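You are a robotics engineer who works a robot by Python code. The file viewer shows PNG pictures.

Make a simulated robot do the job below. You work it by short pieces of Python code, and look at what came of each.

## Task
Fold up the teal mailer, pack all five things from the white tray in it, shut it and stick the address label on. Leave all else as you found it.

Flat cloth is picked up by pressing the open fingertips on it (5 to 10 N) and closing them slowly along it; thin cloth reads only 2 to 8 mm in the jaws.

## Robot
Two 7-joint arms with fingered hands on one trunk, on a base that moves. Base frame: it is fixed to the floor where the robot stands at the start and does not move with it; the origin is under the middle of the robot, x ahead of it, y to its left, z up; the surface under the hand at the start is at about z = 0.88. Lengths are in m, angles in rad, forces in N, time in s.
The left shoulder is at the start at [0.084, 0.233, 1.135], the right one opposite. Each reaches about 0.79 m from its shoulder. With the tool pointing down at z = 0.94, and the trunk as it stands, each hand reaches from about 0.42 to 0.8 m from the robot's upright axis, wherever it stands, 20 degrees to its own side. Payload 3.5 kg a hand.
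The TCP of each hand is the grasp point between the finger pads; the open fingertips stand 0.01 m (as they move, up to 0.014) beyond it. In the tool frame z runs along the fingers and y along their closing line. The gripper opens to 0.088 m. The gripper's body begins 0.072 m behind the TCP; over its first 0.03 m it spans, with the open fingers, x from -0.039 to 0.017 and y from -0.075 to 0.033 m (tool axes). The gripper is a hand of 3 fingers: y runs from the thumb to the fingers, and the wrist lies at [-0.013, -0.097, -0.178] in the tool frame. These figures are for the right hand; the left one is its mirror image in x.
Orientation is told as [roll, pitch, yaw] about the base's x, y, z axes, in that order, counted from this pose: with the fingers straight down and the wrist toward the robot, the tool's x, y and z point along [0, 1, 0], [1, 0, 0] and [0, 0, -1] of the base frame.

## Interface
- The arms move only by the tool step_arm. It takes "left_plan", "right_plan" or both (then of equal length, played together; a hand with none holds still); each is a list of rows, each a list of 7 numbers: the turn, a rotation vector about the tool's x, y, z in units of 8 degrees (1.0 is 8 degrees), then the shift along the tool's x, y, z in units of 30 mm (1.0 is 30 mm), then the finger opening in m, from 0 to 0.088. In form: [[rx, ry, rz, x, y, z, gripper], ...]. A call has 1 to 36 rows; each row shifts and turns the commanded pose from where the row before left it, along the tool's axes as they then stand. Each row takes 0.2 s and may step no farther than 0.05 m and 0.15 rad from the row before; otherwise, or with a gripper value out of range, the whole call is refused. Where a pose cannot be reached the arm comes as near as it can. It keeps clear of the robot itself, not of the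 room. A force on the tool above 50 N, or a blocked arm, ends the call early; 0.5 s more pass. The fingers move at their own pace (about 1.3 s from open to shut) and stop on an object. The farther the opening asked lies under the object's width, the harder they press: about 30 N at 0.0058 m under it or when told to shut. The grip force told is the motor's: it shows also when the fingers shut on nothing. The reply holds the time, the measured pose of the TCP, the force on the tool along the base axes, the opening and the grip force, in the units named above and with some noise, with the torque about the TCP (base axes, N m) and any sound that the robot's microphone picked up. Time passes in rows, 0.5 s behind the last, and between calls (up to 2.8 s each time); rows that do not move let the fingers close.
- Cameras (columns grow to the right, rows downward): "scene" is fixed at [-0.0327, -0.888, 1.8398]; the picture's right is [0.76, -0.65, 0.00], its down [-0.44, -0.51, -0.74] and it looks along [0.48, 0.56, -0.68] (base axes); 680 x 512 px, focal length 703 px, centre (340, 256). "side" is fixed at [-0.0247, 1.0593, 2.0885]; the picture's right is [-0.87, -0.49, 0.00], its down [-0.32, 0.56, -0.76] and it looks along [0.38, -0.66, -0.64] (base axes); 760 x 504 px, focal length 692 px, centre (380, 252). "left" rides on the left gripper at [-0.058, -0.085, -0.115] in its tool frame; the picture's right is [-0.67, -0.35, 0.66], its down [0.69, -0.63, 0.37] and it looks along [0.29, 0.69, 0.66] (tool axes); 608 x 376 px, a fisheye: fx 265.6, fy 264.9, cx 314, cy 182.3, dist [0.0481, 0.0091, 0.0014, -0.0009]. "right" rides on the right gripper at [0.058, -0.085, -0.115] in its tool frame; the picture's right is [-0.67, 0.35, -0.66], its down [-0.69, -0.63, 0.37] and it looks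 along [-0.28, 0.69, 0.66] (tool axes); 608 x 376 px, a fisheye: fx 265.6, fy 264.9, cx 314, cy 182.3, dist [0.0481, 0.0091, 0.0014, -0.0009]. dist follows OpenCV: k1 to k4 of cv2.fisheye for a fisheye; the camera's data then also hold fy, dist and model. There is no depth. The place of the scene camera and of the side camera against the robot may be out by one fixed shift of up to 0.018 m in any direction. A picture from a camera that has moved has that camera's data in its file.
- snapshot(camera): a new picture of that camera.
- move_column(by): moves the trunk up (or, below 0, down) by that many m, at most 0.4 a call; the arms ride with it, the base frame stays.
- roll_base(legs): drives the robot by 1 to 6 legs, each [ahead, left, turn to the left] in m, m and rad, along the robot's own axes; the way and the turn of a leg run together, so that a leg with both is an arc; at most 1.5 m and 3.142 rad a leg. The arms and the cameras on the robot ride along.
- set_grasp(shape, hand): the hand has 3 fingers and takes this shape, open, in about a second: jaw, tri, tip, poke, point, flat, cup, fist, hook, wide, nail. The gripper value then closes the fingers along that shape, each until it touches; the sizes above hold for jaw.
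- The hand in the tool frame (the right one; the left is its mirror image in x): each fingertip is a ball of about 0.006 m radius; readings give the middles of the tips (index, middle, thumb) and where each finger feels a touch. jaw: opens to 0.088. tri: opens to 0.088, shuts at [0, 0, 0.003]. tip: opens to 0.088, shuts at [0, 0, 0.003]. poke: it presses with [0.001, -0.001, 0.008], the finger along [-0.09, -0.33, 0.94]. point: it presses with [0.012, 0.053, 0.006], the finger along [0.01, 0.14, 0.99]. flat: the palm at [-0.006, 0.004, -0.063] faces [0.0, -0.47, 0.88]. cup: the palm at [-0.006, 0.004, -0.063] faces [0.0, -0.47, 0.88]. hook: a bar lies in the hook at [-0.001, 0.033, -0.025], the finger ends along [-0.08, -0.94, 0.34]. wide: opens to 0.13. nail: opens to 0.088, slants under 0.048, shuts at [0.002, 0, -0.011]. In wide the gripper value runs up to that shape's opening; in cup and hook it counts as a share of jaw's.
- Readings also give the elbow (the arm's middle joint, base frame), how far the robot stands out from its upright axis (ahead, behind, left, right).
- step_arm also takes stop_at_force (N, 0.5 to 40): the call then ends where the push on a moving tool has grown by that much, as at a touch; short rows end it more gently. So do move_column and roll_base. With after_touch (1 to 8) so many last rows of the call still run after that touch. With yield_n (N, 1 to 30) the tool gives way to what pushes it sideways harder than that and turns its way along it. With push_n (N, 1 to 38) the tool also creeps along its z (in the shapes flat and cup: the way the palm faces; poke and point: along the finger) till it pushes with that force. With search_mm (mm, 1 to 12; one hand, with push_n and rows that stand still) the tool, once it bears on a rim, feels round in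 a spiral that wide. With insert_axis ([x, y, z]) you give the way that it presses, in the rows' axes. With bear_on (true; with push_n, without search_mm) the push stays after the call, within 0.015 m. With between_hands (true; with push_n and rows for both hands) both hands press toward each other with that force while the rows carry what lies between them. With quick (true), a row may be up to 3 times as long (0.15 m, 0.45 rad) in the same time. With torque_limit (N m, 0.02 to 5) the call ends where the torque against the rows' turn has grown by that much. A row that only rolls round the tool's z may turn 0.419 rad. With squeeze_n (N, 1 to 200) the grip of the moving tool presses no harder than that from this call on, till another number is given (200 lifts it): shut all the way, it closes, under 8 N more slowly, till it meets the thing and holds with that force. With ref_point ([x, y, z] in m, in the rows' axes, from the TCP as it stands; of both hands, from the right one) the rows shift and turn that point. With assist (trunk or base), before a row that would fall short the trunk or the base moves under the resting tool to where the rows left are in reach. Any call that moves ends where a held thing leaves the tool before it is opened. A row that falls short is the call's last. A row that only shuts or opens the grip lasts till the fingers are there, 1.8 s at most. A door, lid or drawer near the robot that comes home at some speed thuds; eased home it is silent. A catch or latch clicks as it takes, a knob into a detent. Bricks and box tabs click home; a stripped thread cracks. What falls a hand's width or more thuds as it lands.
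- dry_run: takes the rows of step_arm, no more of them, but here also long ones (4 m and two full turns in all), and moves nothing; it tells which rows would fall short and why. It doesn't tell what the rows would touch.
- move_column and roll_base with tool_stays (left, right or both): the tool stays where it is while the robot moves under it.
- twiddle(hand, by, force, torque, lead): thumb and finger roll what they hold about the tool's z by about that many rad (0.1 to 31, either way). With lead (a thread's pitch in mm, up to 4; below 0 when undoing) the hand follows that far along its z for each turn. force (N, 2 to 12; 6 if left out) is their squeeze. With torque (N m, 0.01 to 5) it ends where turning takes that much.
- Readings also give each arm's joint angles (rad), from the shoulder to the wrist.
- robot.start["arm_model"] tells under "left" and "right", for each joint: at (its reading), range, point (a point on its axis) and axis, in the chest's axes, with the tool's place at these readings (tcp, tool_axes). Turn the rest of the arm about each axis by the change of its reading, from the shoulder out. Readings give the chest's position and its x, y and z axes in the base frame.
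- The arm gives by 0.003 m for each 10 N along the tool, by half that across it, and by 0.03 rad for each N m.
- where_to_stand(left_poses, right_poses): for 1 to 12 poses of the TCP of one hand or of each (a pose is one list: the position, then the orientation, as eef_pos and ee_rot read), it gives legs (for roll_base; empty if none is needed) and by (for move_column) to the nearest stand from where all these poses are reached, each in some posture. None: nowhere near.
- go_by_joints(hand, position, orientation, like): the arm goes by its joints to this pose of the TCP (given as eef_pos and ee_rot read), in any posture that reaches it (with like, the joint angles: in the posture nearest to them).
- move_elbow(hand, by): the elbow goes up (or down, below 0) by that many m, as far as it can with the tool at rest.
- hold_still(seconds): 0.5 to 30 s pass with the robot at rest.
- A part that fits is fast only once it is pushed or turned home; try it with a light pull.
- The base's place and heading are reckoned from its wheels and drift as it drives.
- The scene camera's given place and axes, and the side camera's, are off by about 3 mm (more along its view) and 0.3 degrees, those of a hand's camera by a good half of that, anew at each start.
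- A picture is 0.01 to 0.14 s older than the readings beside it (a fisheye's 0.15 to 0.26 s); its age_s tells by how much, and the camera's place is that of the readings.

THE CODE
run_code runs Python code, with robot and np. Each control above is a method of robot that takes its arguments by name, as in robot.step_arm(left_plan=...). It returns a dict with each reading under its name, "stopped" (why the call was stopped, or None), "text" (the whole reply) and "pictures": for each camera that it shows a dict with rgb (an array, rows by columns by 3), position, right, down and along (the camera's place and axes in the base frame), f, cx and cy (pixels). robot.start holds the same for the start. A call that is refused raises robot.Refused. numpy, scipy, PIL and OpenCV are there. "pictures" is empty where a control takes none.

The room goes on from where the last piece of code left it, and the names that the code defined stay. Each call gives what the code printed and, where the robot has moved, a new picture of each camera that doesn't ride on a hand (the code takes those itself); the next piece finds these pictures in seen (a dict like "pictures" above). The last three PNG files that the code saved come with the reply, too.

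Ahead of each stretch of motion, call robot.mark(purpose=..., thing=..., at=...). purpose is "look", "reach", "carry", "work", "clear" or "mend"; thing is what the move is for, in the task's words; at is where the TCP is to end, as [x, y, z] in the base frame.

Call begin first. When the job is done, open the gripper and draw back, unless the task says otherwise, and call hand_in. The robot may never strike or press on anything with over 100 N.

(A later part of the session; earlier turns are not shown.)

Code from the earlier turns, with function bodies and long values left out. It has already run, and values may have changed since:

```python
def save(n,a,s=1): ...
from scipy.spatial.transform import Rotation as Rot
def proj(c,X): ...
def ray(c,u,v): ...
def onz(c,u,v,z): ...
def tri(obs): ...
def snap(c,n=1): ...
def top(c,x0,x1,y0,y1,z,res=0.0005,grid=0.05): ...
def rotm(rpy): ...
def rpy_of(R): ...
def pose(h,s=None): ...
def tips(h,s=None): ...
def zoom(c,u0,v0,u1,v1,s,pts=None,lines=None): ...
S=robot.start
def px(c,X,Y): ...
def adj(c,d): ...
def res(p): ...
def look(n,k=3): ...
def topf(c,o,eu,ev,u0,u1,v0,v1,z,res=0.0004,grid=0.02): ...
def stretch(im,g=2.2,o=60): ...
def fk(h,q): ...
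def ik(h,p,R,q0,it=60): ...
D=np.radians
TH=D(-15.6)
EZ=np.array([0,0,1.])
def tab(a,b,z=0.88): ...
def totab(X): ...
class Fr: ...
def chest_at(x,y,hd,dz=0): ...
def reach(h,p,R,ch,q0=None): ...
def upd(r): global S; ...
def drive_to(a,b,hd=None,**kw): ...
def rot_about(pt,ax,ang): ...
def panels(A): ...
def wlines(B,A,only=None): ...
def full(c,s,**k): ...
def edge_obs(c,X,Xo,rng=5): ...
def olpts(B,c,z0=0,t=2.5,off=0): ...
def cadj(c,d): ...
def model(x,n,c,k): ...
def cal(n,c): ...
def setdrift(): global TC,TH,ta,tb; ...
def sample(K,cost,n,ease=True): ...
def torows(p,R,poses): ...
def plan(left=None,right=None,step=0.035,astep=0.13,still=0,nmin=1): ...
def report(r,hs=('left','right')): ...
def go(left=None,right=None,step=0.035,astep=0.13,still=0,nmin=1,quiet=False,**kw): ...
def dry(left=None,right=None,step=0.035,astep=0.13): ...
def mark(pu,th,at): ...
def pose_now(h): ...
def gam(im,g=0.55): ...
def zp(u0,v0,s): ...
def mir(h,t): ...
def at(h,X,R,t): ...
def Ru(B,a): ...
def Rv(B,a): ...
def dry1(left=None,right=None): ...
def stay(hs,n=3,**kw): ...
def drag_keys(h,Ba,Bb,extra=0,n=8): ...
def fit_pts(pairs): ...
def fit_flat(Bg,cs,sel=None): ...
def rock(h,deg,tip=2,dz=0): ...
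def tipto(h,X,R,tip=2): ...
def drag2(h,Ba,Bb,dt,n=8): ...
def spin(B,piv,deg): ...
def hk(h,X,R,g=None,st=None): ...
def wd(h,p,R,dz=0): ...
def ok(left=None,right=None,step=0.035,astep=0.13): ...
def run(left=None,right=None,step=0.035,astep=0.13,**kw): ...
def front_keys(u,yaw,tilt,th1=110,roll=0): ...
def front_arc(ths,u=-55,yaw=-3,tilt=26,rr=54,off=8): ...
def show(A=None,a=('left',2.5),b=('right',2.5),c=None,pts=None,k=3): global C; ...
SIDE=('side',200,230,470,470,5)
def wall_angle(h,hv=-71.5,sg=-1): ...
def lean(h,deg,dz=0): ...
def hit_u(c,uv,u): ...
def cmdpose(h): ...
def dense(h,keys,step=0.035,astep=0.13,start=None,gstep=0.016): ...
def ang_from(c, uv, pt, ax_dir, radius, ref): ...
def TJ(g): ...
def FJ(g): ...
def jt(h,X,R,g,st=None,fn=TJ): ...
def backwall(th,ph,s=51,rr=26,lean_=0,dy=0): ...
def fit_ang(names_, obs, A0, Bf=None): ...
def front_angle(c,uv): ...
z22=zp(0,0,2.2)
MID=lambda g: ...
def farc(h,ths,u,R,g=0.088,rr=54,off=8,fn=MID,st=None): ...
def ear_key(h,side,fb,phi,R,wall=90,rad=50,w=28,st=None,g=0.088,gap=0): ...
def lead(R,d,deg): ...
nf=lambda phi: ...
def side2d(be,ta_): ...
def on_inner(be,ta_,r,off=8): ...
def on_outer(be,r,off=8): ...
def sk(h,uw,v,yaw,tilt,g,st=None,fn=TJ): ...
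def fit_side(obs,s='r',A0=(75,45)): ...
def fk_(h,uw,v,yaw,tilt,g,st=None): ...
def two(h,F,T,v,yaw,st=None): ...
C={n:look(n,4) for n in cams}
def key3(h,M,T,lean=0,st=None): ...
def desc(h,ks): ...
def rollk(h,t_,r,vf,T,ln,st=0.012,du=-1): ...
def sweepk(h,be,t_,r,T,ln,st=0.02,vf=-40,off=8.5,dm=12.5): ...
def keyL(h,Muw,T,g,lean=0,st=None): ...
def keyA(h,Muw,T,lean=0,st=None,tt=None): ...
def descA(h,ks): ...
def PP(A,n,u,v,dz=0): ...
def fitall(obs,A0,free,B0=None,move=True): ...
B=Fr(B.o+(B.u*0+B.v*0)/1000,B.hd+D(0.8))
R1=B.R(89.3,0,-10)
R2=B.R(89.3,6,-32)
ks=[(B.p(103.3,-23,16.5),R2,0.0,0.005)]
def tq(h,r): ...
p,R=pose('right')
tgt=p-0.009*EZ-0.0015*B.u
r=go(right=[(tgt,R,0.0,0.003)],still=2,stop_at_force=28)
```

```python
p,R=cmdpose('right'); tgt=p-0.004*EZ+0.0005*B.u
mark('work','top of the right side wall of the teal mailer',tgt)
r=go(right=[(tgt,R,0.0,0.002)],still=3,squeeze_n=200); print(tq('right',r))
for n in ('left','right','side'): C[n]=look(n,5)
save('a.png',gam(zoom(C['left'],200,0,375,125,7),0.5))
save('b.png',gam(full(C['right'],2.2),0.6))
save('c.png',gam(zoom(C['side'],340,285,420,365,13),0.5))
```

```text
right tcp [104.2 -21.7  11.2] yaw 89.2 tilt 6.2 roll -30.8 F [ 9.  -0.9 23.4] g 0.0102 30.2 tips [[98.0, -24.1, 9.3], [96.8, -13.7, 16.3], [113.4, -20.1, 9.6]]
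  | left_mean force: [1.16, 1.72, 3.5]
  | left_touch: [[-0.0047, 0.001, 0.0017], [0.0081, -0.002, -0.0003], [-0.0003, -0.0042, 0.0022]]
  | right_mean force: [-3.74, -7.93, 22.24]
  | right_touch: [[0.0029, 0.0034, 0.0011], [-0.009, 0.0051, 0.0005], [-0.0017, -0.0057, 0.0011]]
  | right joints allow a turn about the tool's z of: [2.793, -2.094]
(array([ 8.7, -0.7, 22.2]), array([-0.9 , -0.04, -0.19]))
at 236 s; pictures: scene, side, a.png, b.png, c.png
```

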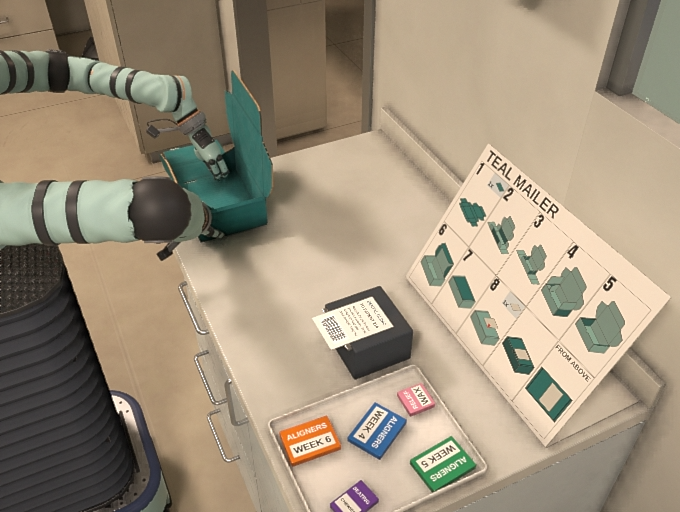

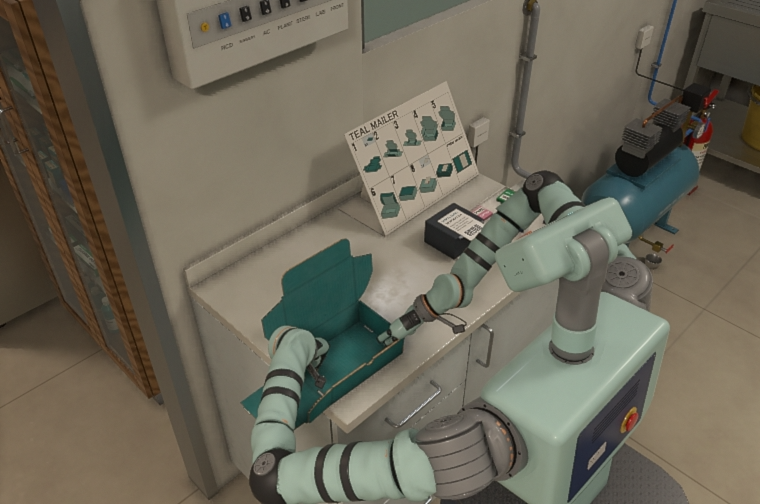

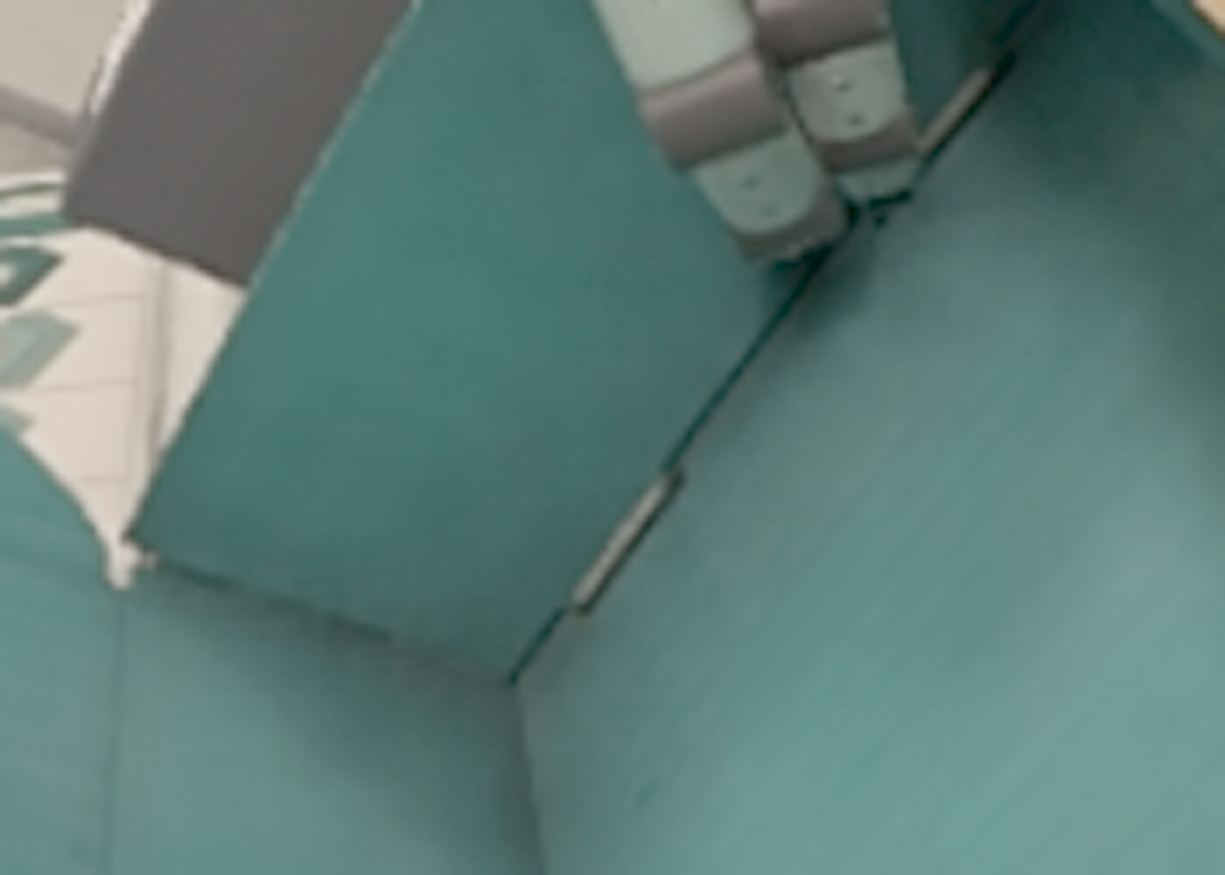

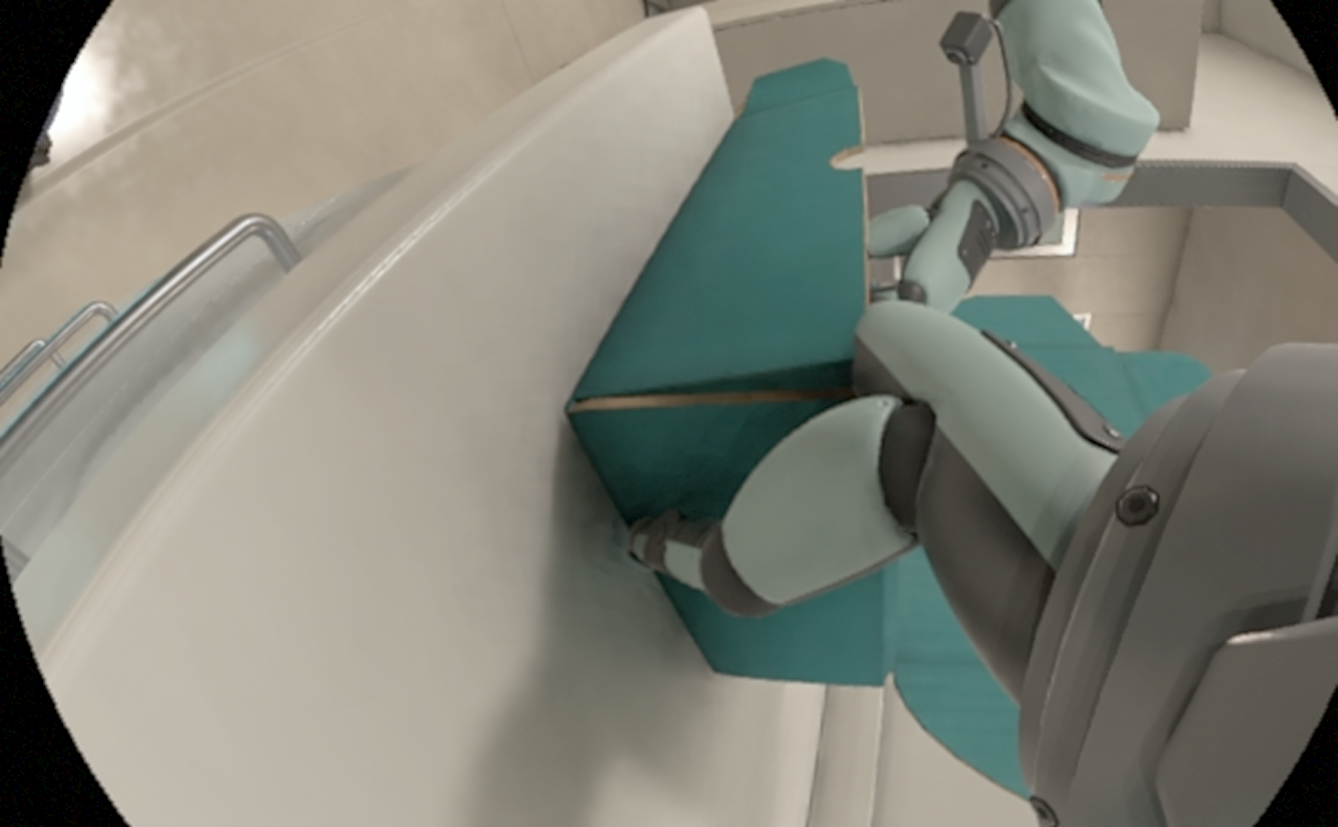

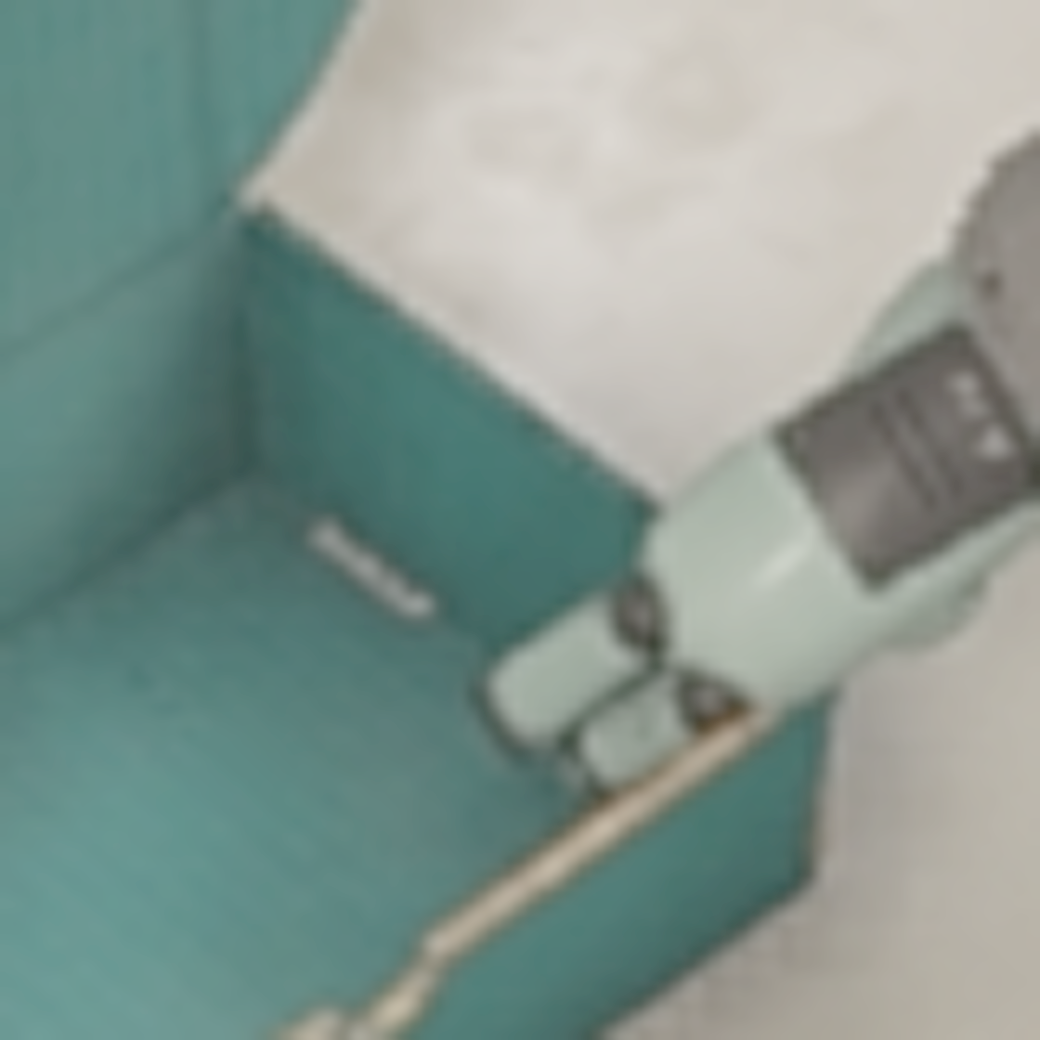

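```python
print(r['text'])
C['left']=look('left',10)
save('a.png',gam(zoom(C['left'],265,55,315,105,20),0.5))
```

```text
time_s: 235.7
left_eef_pos: [0.6089, 0.2599, 0.8962]
left_ee_rot: [0.235, 0.006, -1.585]
left_ft_force: [1.5, 1.8, 4.1]
left_mean force: [1.16, 1.72, 3.5]
left_torque: [0.02, -0.01, 0.05]
left_grip_width: 0.0018
left_gripper_force: 30.0
left_shape: jaw
left_fingertips: [[-0.0039, 0.0036, 0.0017], [0.0088, 0.0015, -0.0003], [-0.0003, -0.0073, 0.0023]]
left_touch: [[-0.0047, 0.001, 0.0017], [0.0081, -0.002, -0.0003], [-0.0003, -0.0042, 0.0022]]
left_joint angles: [0.944, 0.815, -0.897, 1.609, 1.562, -1.08, -0.274]
left_elbow: [0.4343, 0.606, 1.0815]
right_eef_pos: [0.5044, 0.1031, 0.8912]
right_ee_rot: [-0.538, -0.109, 1.196]
right_ft_force: [-4.0, -8.1, 23.4]
right_mean force: [-3.74, -7.93, 22.24]
right_torque: [0.28, 0.86, -0.19]
right_grip_width: 0.0102
right_gripper_force: 30.2
right_shape: jaw
right_fingertips: [[0.0035, 0.0059, 0.0009], [-0.0089, 0.008, 0.0004], [-0.0012, -0.0093, 0.0014]]
right_touch: [[0.0029, 0.0034, 0.0011], [-0.009, 0.0051, 0.0005], [-0.0017, -0.0057, 0.0011]]
right_joint angles: [1.611, 0.885, -2.005, 1.951, -0.005, -0.443, 1.243]
right_elbow: [0.2725, -0.1526, 1.2284]
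right joints allow a turn about the tool's z of: [2.793, -2.094]
trunk travel left (down, up): [-0.273, 0.182]
robot x, y, heading: [0.0612, 0.2954, -0.282]
stands out: [0.558, 0.232, 0.477, 0.448]
chest position: [0.0572, 0.292, 1.1973]
chest axes: [[0.9576, -0.2739, -0.0892], [0.2751, 0.9614, 0.0009], [0.0855, -0.0254, 0.996]]
at 236 s; pictures: a.png
```

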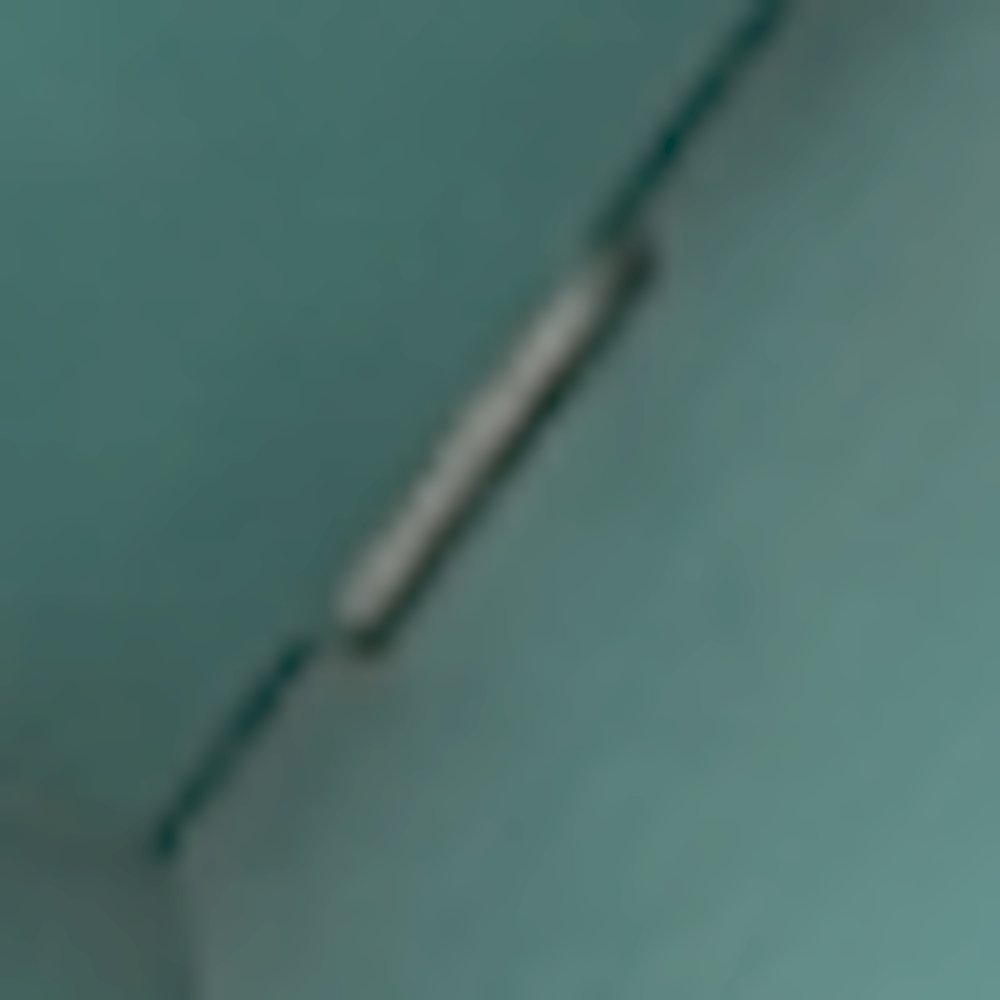

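```python
for n in ('left','right','side','scene'): C[n]=look(n,5)
A={'F':82.5,'or':90,'sr':82,'ir':180,'B':88,'L':-2,'ebl':114,'efl':-5}
save('a.png',gam(full(C['left'],2.2,lines=wlines(B,A,only=['F','ir','B','L','slotl1','slotl-1','slotr1','slotr-1','floor'])),0.7))
save('b.png',gam(full(C['right'],2.2,lines=wlines(B,A,only=['F','or','efl','L','flr'])),0.7))
save('c.png',gam(zoom(C['scene'],150,130,290,260,9,lines=wlines(B,A,only=['F','or','B'])),0.6))
```

```text
at 236 s; pictures: a.png, b.png, c.png
```

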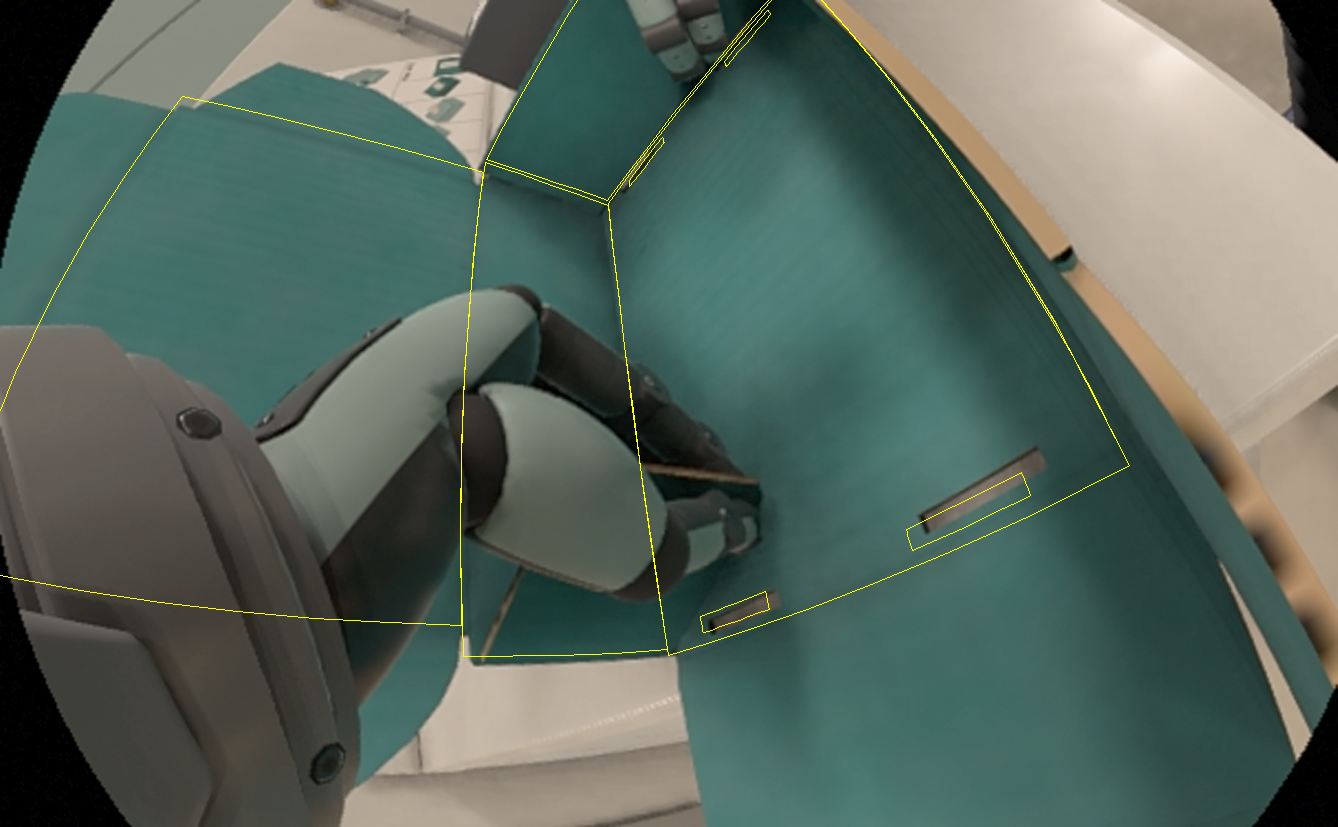

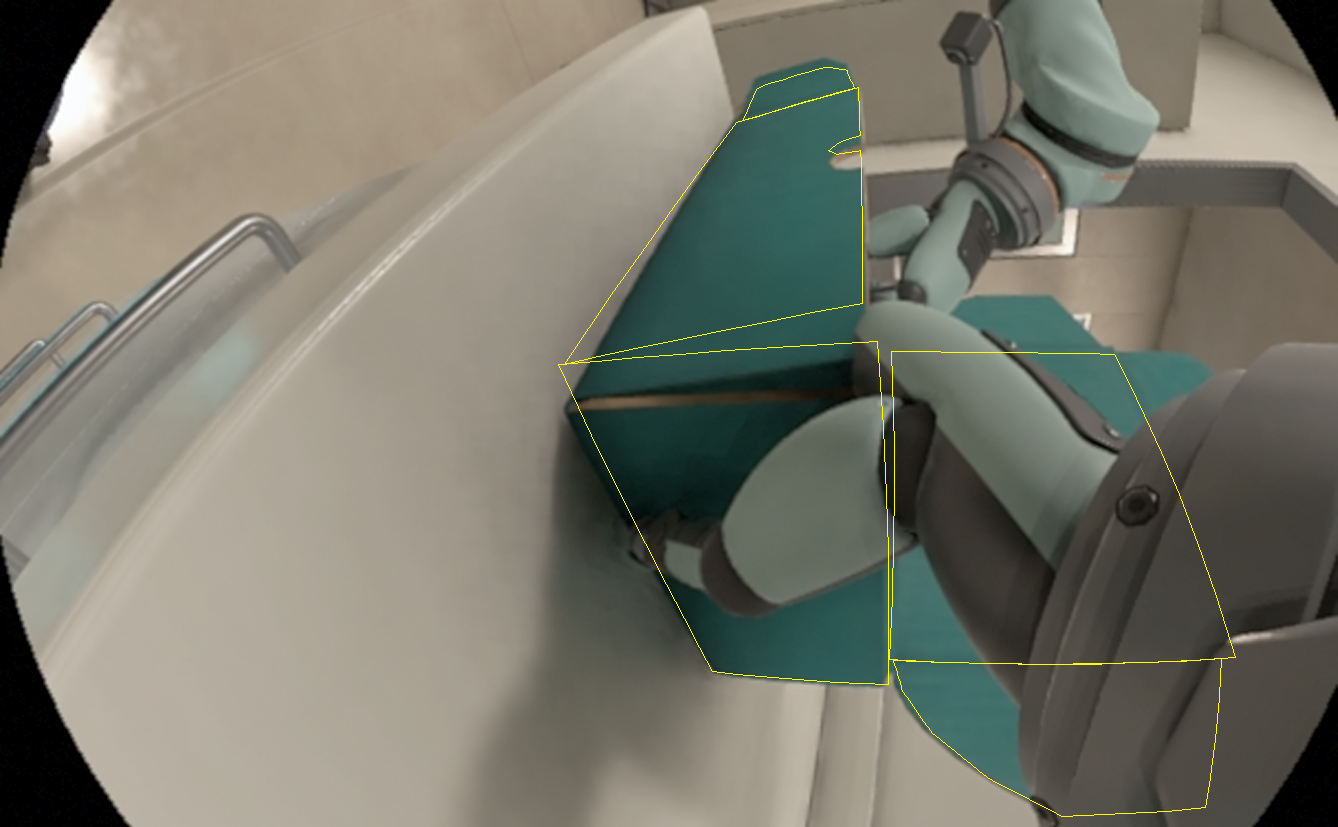

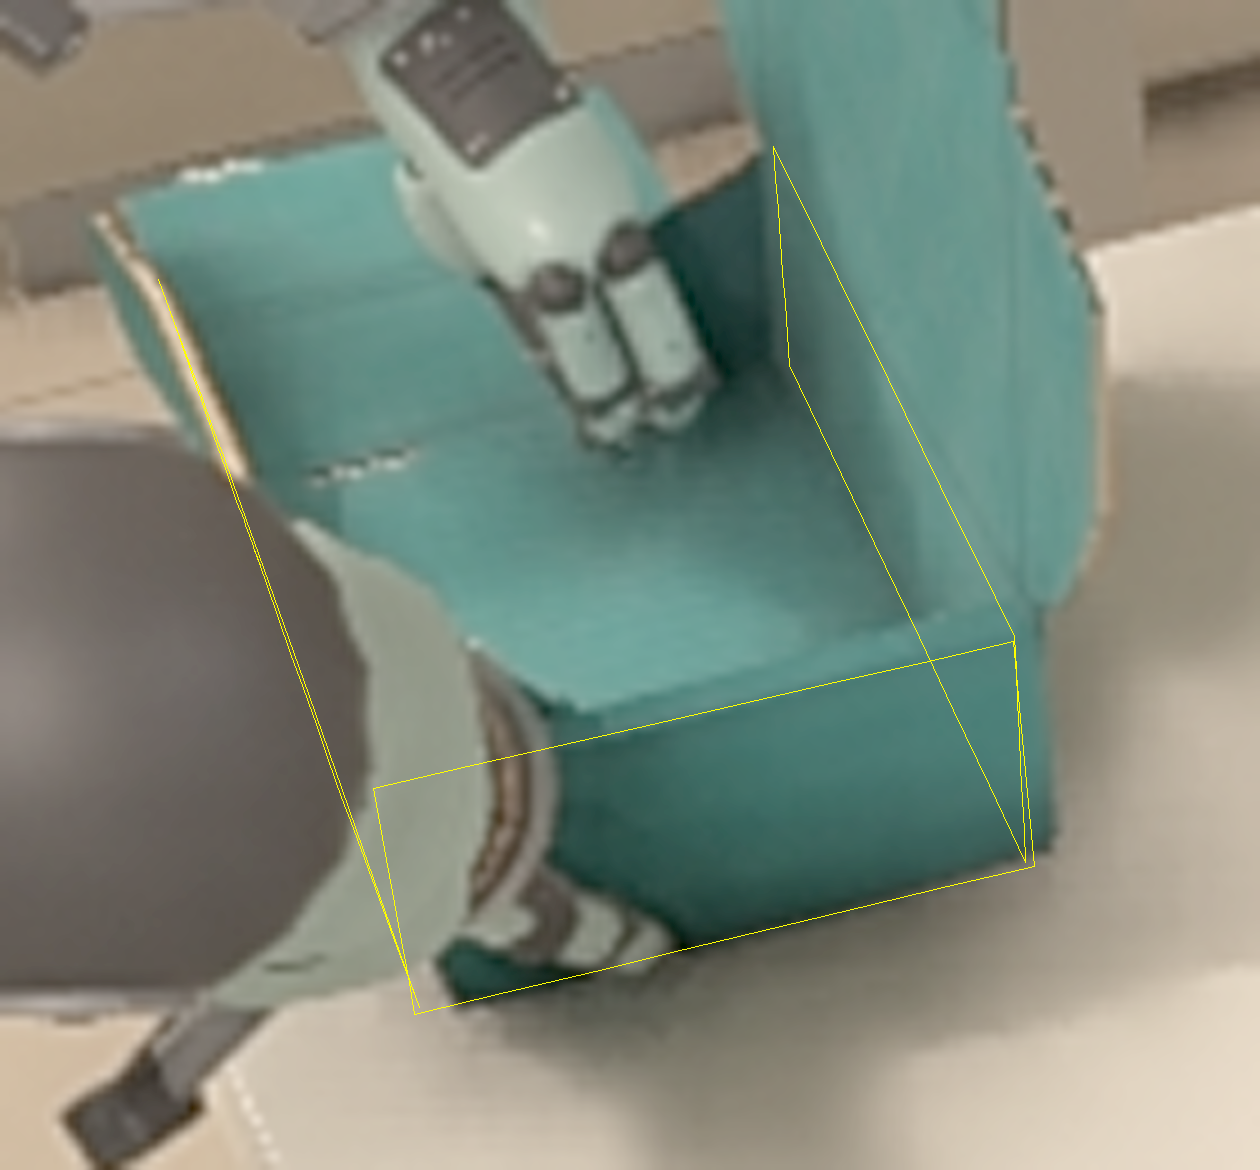

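```python
cl,cr,cs=C['left'],C['right'],C['scene']; zc=zp(150,130,9)
obs=[(cr,z22(568,408),('or',108,-73,-1.5)),(cr,z22(713,671),('or',108,73,-1.5)),(cr,z22(889,684),('or',174,73,-1.5)),(cr,z22(831,161),('F',0,-125,-1.5)),(cr,z22(859,88),('F',-106,-136,-1.5)),
     (cl,z22(923,522),('floor',-102,-23,1.5)),(cl,z22(1041,458),('floor',-102,-52,1.5)),(cl,z22(779,597),('floor',-102,23,1.5)),(cl,z22(711,627),('floor',-102,52,1.5)),
     (cl,z22(1066,262),('F',-106,-136,0)),(cl,z22(476,664),('B',-106,137.5,0)),(cl,z22(601,214),('floor',101,66,1.5)),
     (cs,zc(1055,842),('or',108,73,-1.5)),(cs,zc(455,1005),('or',108,-73,-1.5))]
B1,A=fitall(obs,A,['F','B'])
B=B1; report(S)
print(totab(B.o),np.degrees(B.hd-TH))
```

```text
shift [-0.4  0.8  3.4] {'F': np.float64(84.1), 'B': np.float64(93.5)} res [[-3.1, -1.2], [2.4, 0.1], [-0.5, -0.2], [-1.3, -2.0], [-1.2, -4.4], [-0.0, 1.7], [-0.4, -0.2], [-0.5, 1.5], [-0.4, 2.1], [-2.5, -1.2], [0.4, 0.7], [2.0, 1.7], [0.4, 0.9], [-0.4, 1.7]]
left tcp [-77.7  24.6  16.2] yaw -73.6 tilt -0.3 roll 13.5 F [-2.2  0.9  4.1] g 0.0018 30.0 tips [[-73.3, 22.4, 13.6], [-78.6, 33.2, 18.5], [-84.8, 22.8, 13.9]]
right tcp [103.1 -28.6  11.2] yaw 85.8 tilt 6.2 roll -30.8 F [ 8.9 -1.4 23.4] g 0.0102 30.2 tips [[96.8, -30.7, 9.3], [96.2, -20.3, 16.3], [112.4, -27.6, 9.6]]
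  | left_mean force: [1.16, 1.72, 3.5]
  | left_touch: [[-0.0047, 0.001, 0.0017], [0.0081, -0.002, -0.0003], [-0.0003, -0.0042, 0.0022]]
  | right_mean force: [-3.74, -7.93, 22.24]
  | right_touch: [[0.0029, 0.0034, 0.0011], [-0.009, 0.0051, 0.0005], [-0.0017, -0.0057, 0.0011]]
  | right joints allow a turn about the tool's z of: [2.793, -2.094]
[0.1152 0.1281 0.88  ] -0.9820010860621503
at 236 s; pictures: none, as the robot has not moved
```

```python
MJ=lambda g:np.array([-0.009,g/2+0.006,0.003])
def about(p,R,piv,deg):
    Rz=Rot.from_euler('z',D(deg)).as_matrix(); return piv+Rz@(p-piv),Rz@R
pl,Rl=pose('left'); Hh=B.p(-106,71.5,16)
k1=[about(pl+0.0005*EZ,Rl,Hh,d)+(0.0,0.008) for d in (8,15)]
pa,Ra=about(pl,Rl,Hh,-8); pb,Rb=about(pl,Rl,Hh,-22)
k2=[(pa+0.001*EZ,Ra,0.004,0.012),(pb+0.012*EZ,Rb,0.02,0.01),(pb+0.045*EZ,Rb,0.03,0.02),(pb+0.085*EZ,Rb,0.03,0.03),
    jt('left',B.p(-20,-60,130),B.R(-62,25),0.03,0.04,fn=MJ),
    jt('left',B.p(35,-112,88),B.R(-50,42),0.03,0.035,fn=MJ),
    jt('left',B.p(52,-102,50),B.R(-50,45),0.03,0.03,fn=MJ)]
desc('left',k1+k2)
print(ok(left=k1+k2)); dry1(left=[k2[-3],k2[-2],k2[-1],jt('left',B.p(55,-76,50),B.R(-50,45),0.03,fn=MJ)])
```

```text
[-70.  40.  16.] [-77.  27.  14.] g 0.000 yaw -66 tilt -0 roll 13 wd 0.447
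[-66.  45.  16.] [-72.  31.  14.] g 0.000 yaw -59 tilt -0 roll 13 wd 0.444
[-78.  32.  16.] [-93.  21.  14.] g 0.004 yaw -82 tilt -0 roll 13 wd 0.460
[-80.  25.  27.] [-113.   20.   25.] g 0.020 yaw -96 tilt -0 roll 13 wd 0.476
[-75.  25.  60.] [-118.   20.   58.] g 0.030 yaw -96 tilt -0 roll 13 wd 0.468
[-75.  25. 100.] [-118.   20.   98.] g 0.030 yaw -96 tilt -0 roll 13 wd 0.461
[-20. -60. 130.] [-49. -86. 112.] g 0.030 yaw -62 tilt 25 roll 0 wd 0.330
[  35. -112.   88.] [  17. -139.   60.] g 0.030 yaw -50 tilt 42 roll 0 wd 0.294
[  52. -102.   50.] [  35. -128.   20.] g 0.030 yaw -50 tilt 45 roll -0 wd 0.336
True
every row is in reach
left fingertips at the last pose, as now bent (base frame): [[0.456, 0.171, 0.917], [0.467, 0.179, 0.917], [0.456, 0.179, 0.91]]
at 236 s; pictures: scene, side
```

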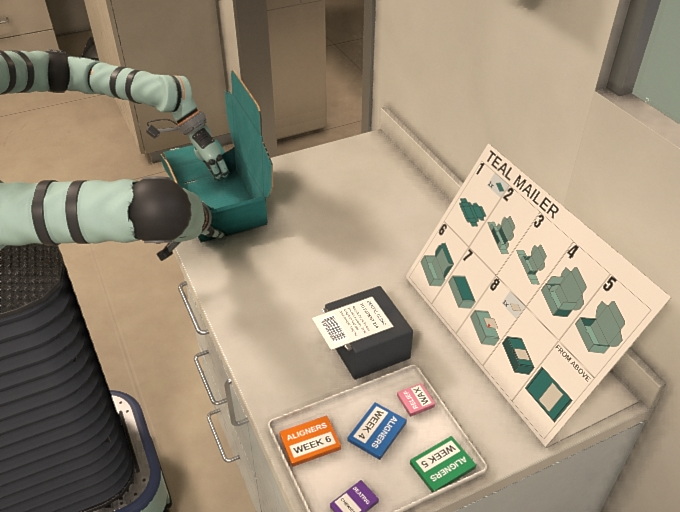

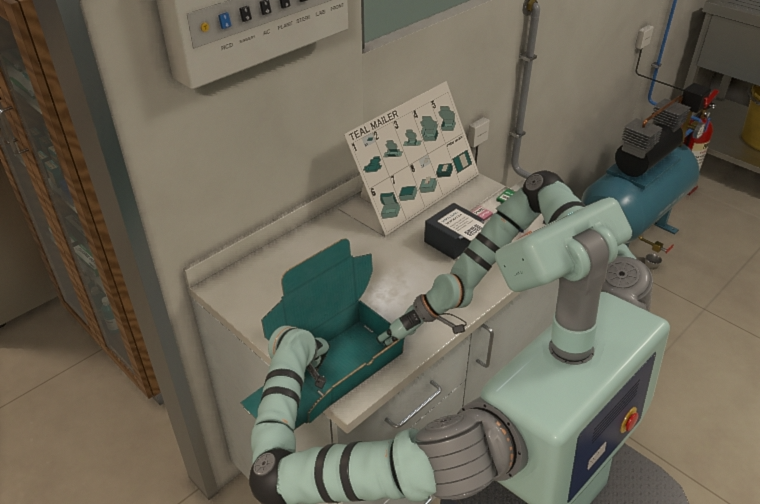

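```python
mark('work','left back ear of the teal mailer',k1[-1][0])
r=go(left=k1,stop_at_force=12)
if not r['stopped']:
    mark('clear','left back ear of the teal mailer',k2[3][0])
    r=go(left=k2[:4])
if not r['stopped']:
    mark('reach','front wall of the teal mailer',k2[-1][0])
    r=go(left=k2[4:]); report(r,['right'])
show(None,a=('left',2.2),b=('right',2.2),c=SIDE)
```

```text
left tcp [-66.5  34.9  15.6] yaw -58.5 tilt -0.1 roll 13.5 F [-0.7 -0.8  0.4] g 0.0018 30.0 tips [[-61.7, 33.9, 13.0], [-69.3, 43.4, 16.7], [-72.9, 31.3, 13.3]]
  | left_touch: [[-0.0054, 0.0001, 0.0021], [0.0085, -0.0026, -0.0004], [-0.001, -0.0038, 0.0019]]
  | right_touch: [[0.0032, 0.004, 0.0005], [-0.0091, 0.0049, 0.0012], [-0.0007, -0.0063, 0.001]]
  | left joints allow a turn about the tool's z of: [4.014, -2.443]
left tcp [-94.8  17.3 103.5] yaw -95.7 tilt -0.3 roll 13.5 F [0.4 0.4 0.3] g 0.0296 0.2 tips [[-74.8, 11.4, 99.4], [-72.6, 24.1, 102.7], [-117.4, 20.6, 100.5]]
  | right_touch: [[0.003, 0.0039, 0.002], [-0.0097, 0.0053, 0.0013], [-0.0011, -0.0056, 0.0003]]
  | left joints allow a turn about the tool's z of: [3.491, -2.443]
left tcp [  41.7 -120.5   33.9] yaw -50.2 tilt 44.4 roll 0.3 F [-0.2 -0.4  0.3] g 0.0293 0.1 tips [[57.5, -113.4, 46.1], [49.4, -102.9, 46.9], [30.7, -129.2, 15.6]]
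  | right_touch: [[0.0029, 0.0043, 0.0015], [-0.0085, 0.0046, 0.0008], [-0.001, -0.0048, 0.0011]]
  | left joints allow a turn about the tool's z of: [2.967, -0.698]
right tcp [101.2 -29.3  12.4] yaw 86.1 tilt 6.6 roll -30.9 F [ 3.7 -0.  21.4] g 0.0107 30.0 tips [[94.9, -31.5, 10.5], [92.9, -21.2, 17.2], [108.7, -27.3, 11.8]]
  | right_touch: [[0.0029, 0.0043, 0.0015], [-0.0085, 0.0046, 0.0008], [-0.001, -0.0048, 0.0011]]
  | left joints allow a turn about the tool's z of: [2.967, -0.698]
at 242 s; pictures: scene, side, a.png, b.png, c.png
```

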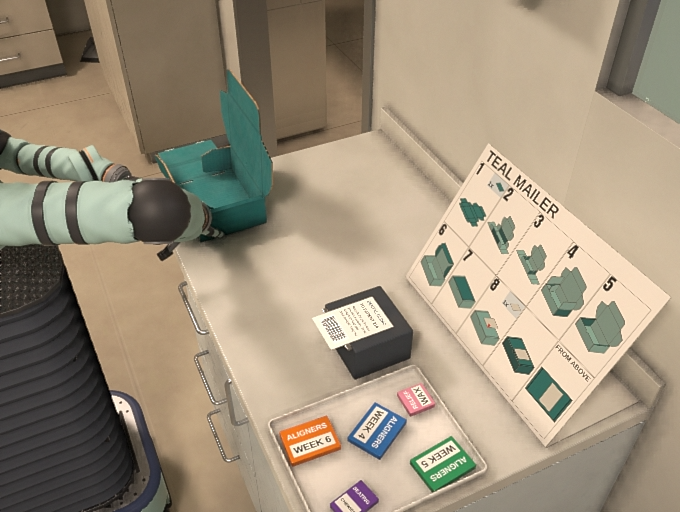

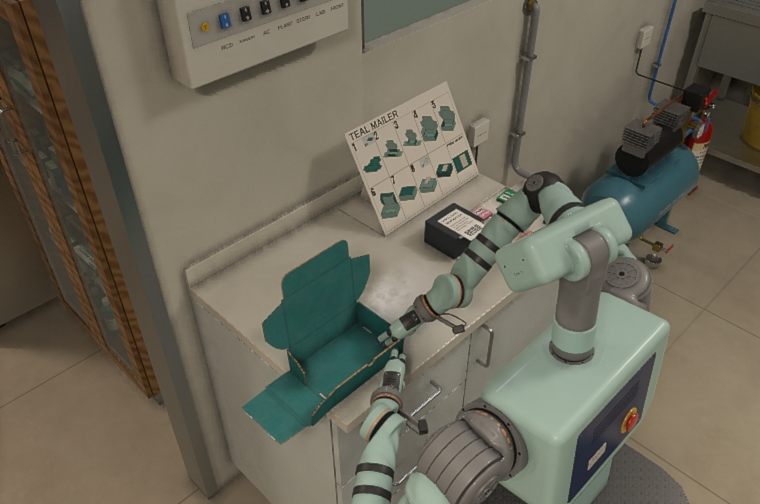

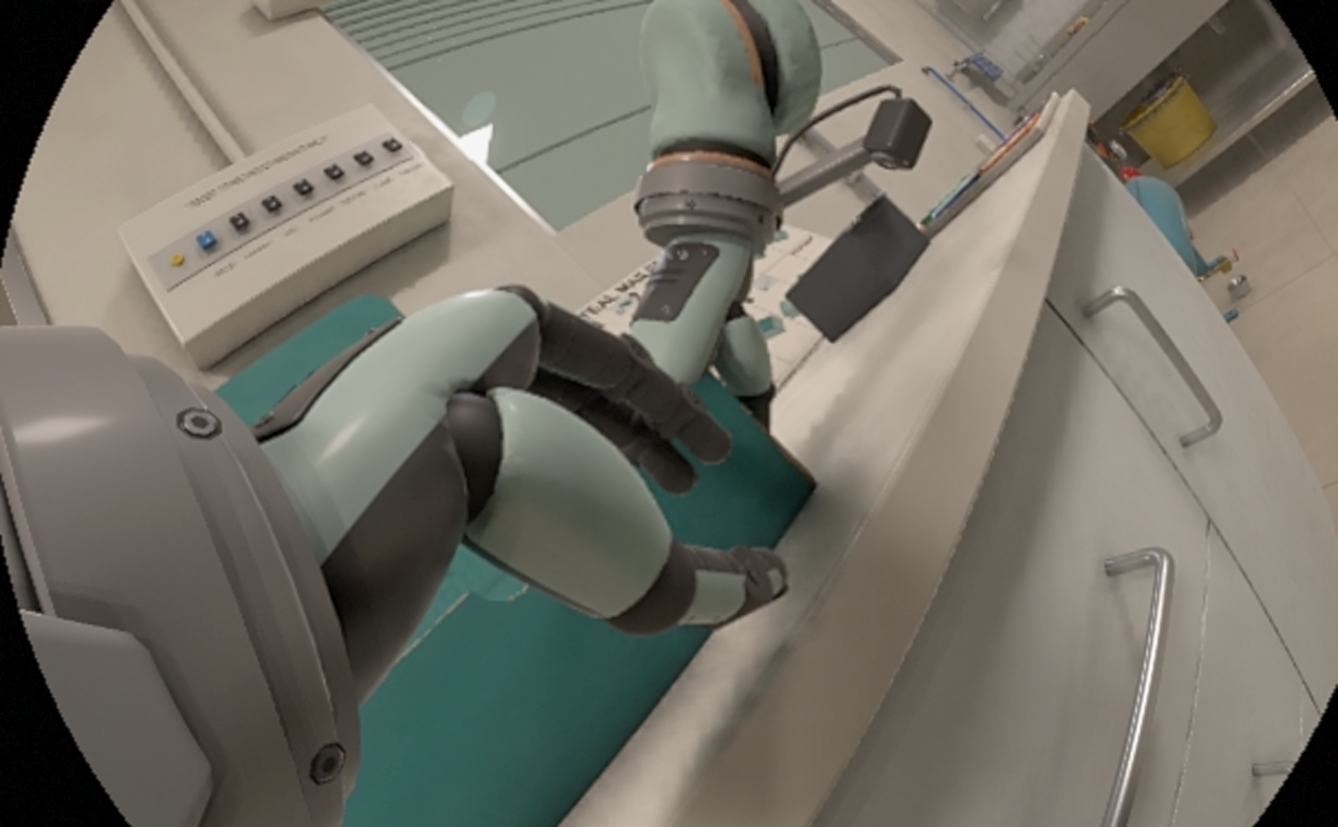

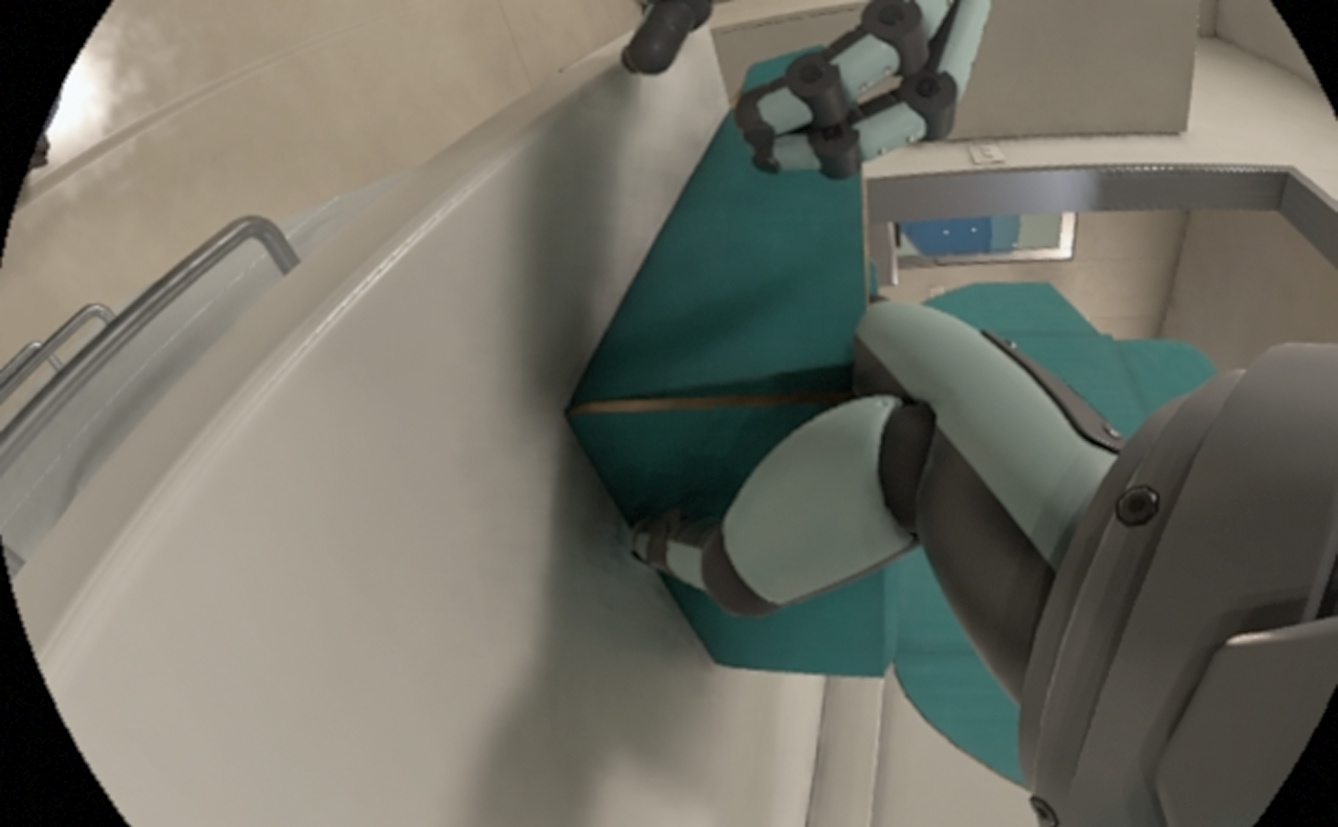

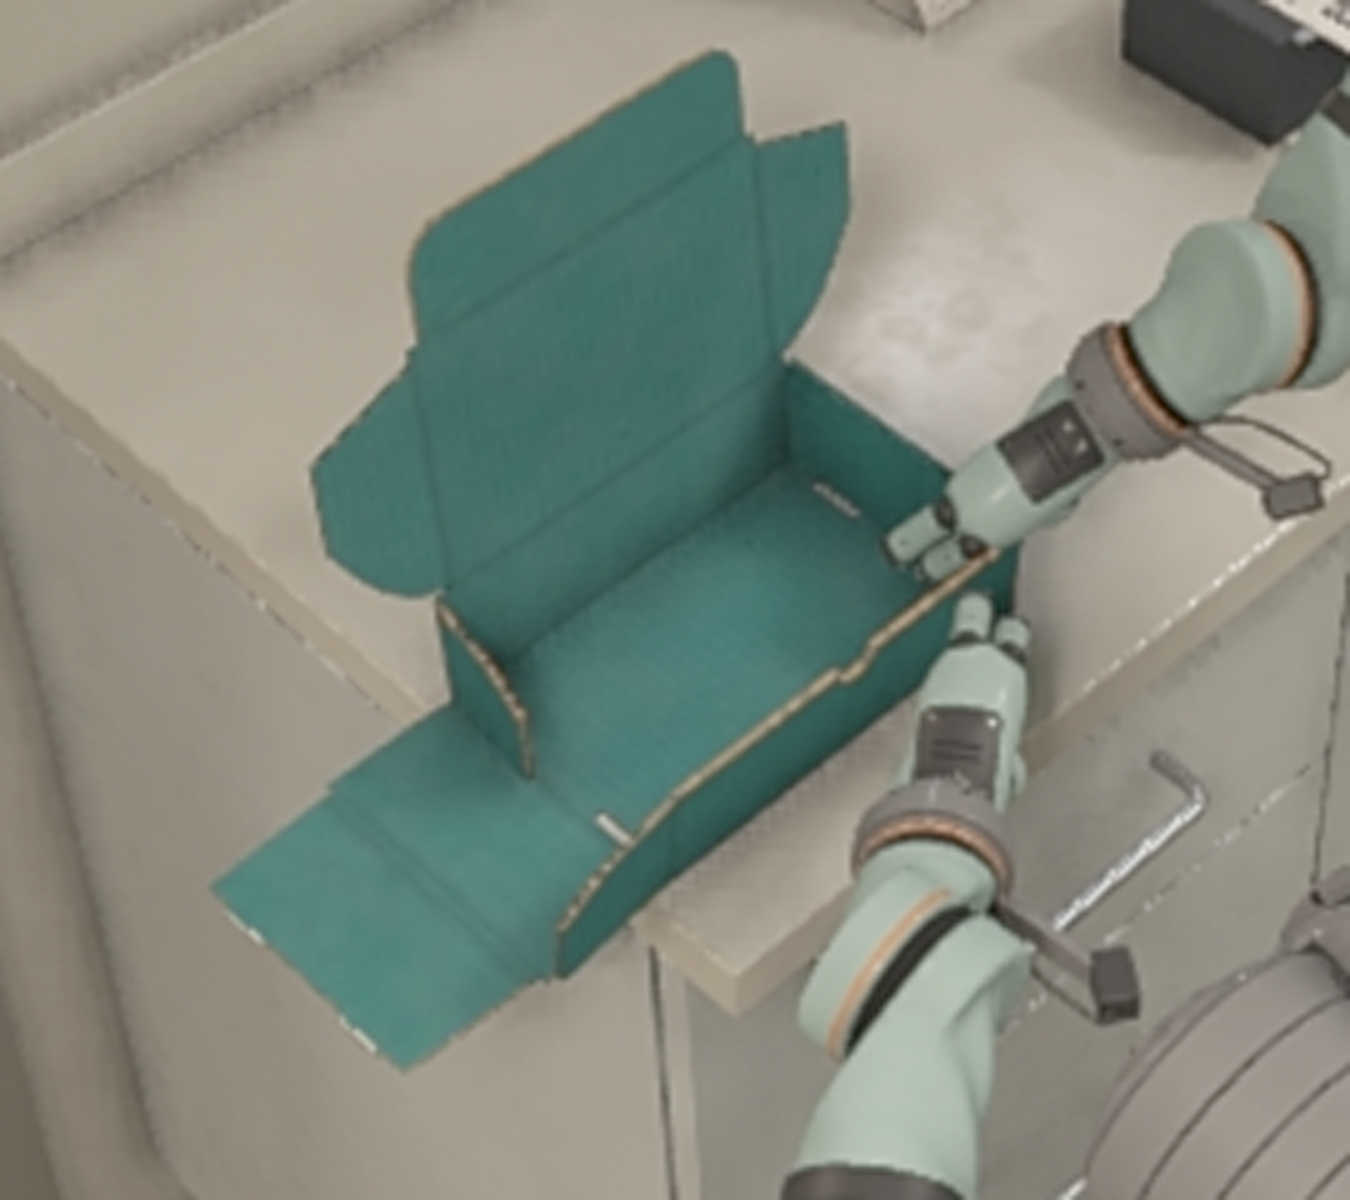

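```python
k=jt('left',B.p(55,-73,49),B.R(-50,45),0.03,0.006,fn=MJ)
mark('work','front wall of the teal mailer',k[0])
r=go(left=[k],still=2,stop_at_force=14); report(r,['right']); print(tq('right',r))
show(None,a=('left',2.2),b=('right',2.2),c=('side',340,285,420,365,13))
```

```text
STOPPED: stopped in row 7 (left hand): the force on the tool changed by as much as was asked; the commanded pose now lies on the row's line, as far along as the tool got
left tcp [  47.2 -100.2   37.8] yaw -50.5 tilt 45.5 roll 0.3 F [-1.4 -5.8 -1.1] g 0.0284 0.0 tips [[62.9, -93.3, 50.3], [55.2, -82.2, 49.9], [36.5, -108.7, 19.2]]
  | left_touch: [-, [0.0141, 0.0365, -0.0031], -]
  | right_touch: [[0.0029, 0.0038, 0.0013], [-0.01, 0.0048, 0.0017], [-0.0002, -0.0054, 0.0012]]
  | left joints allow a turn about the tool's z of: [2.967, -0.698]
  | stopped in row 7 (left hand): the force on the tool changed by as much as was asked; the commanded pose now lies on the row's line, as far along as the tool got
STOPPED: stopped in row 7 (left hand): the force on the tool changed by as much as was asked; the commanded pose now lies on the row's line, as far along as the tool got
right tcp [102.2 -25.5  12.5] yaw 85.3 tilt 6.4 roll -30.0 F [1.1 6.  4.8] g 0.0103 29.7 tips [[94.5, -26.9, 10.6], [94.0, -17.1, 17.1], [109.8, -23.5, 11.9]]
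  | left_touch: [-, [0.0141, 0.0365, -0.0031], -]
  | right_touch: [[0.0029, 0.0038, 0.0013], [-0.01, 0.0048, 0.0017], [-0.0002, -0.0054, 0.0012]]
  | left joints allow a turn about the tool's z of: [2.967, -0.698]
  | stopped in row 7 (left hand): the force on the tool changed by as much as was asked; the commanded pose now lies on the row's line, as far along as the tool got
(array([1.1, 6. , 4.8]), array([-0.51,  0.03, -0.2 ]))
at 244 s; pictures: scene, side, a.png, b.png, c.png
```

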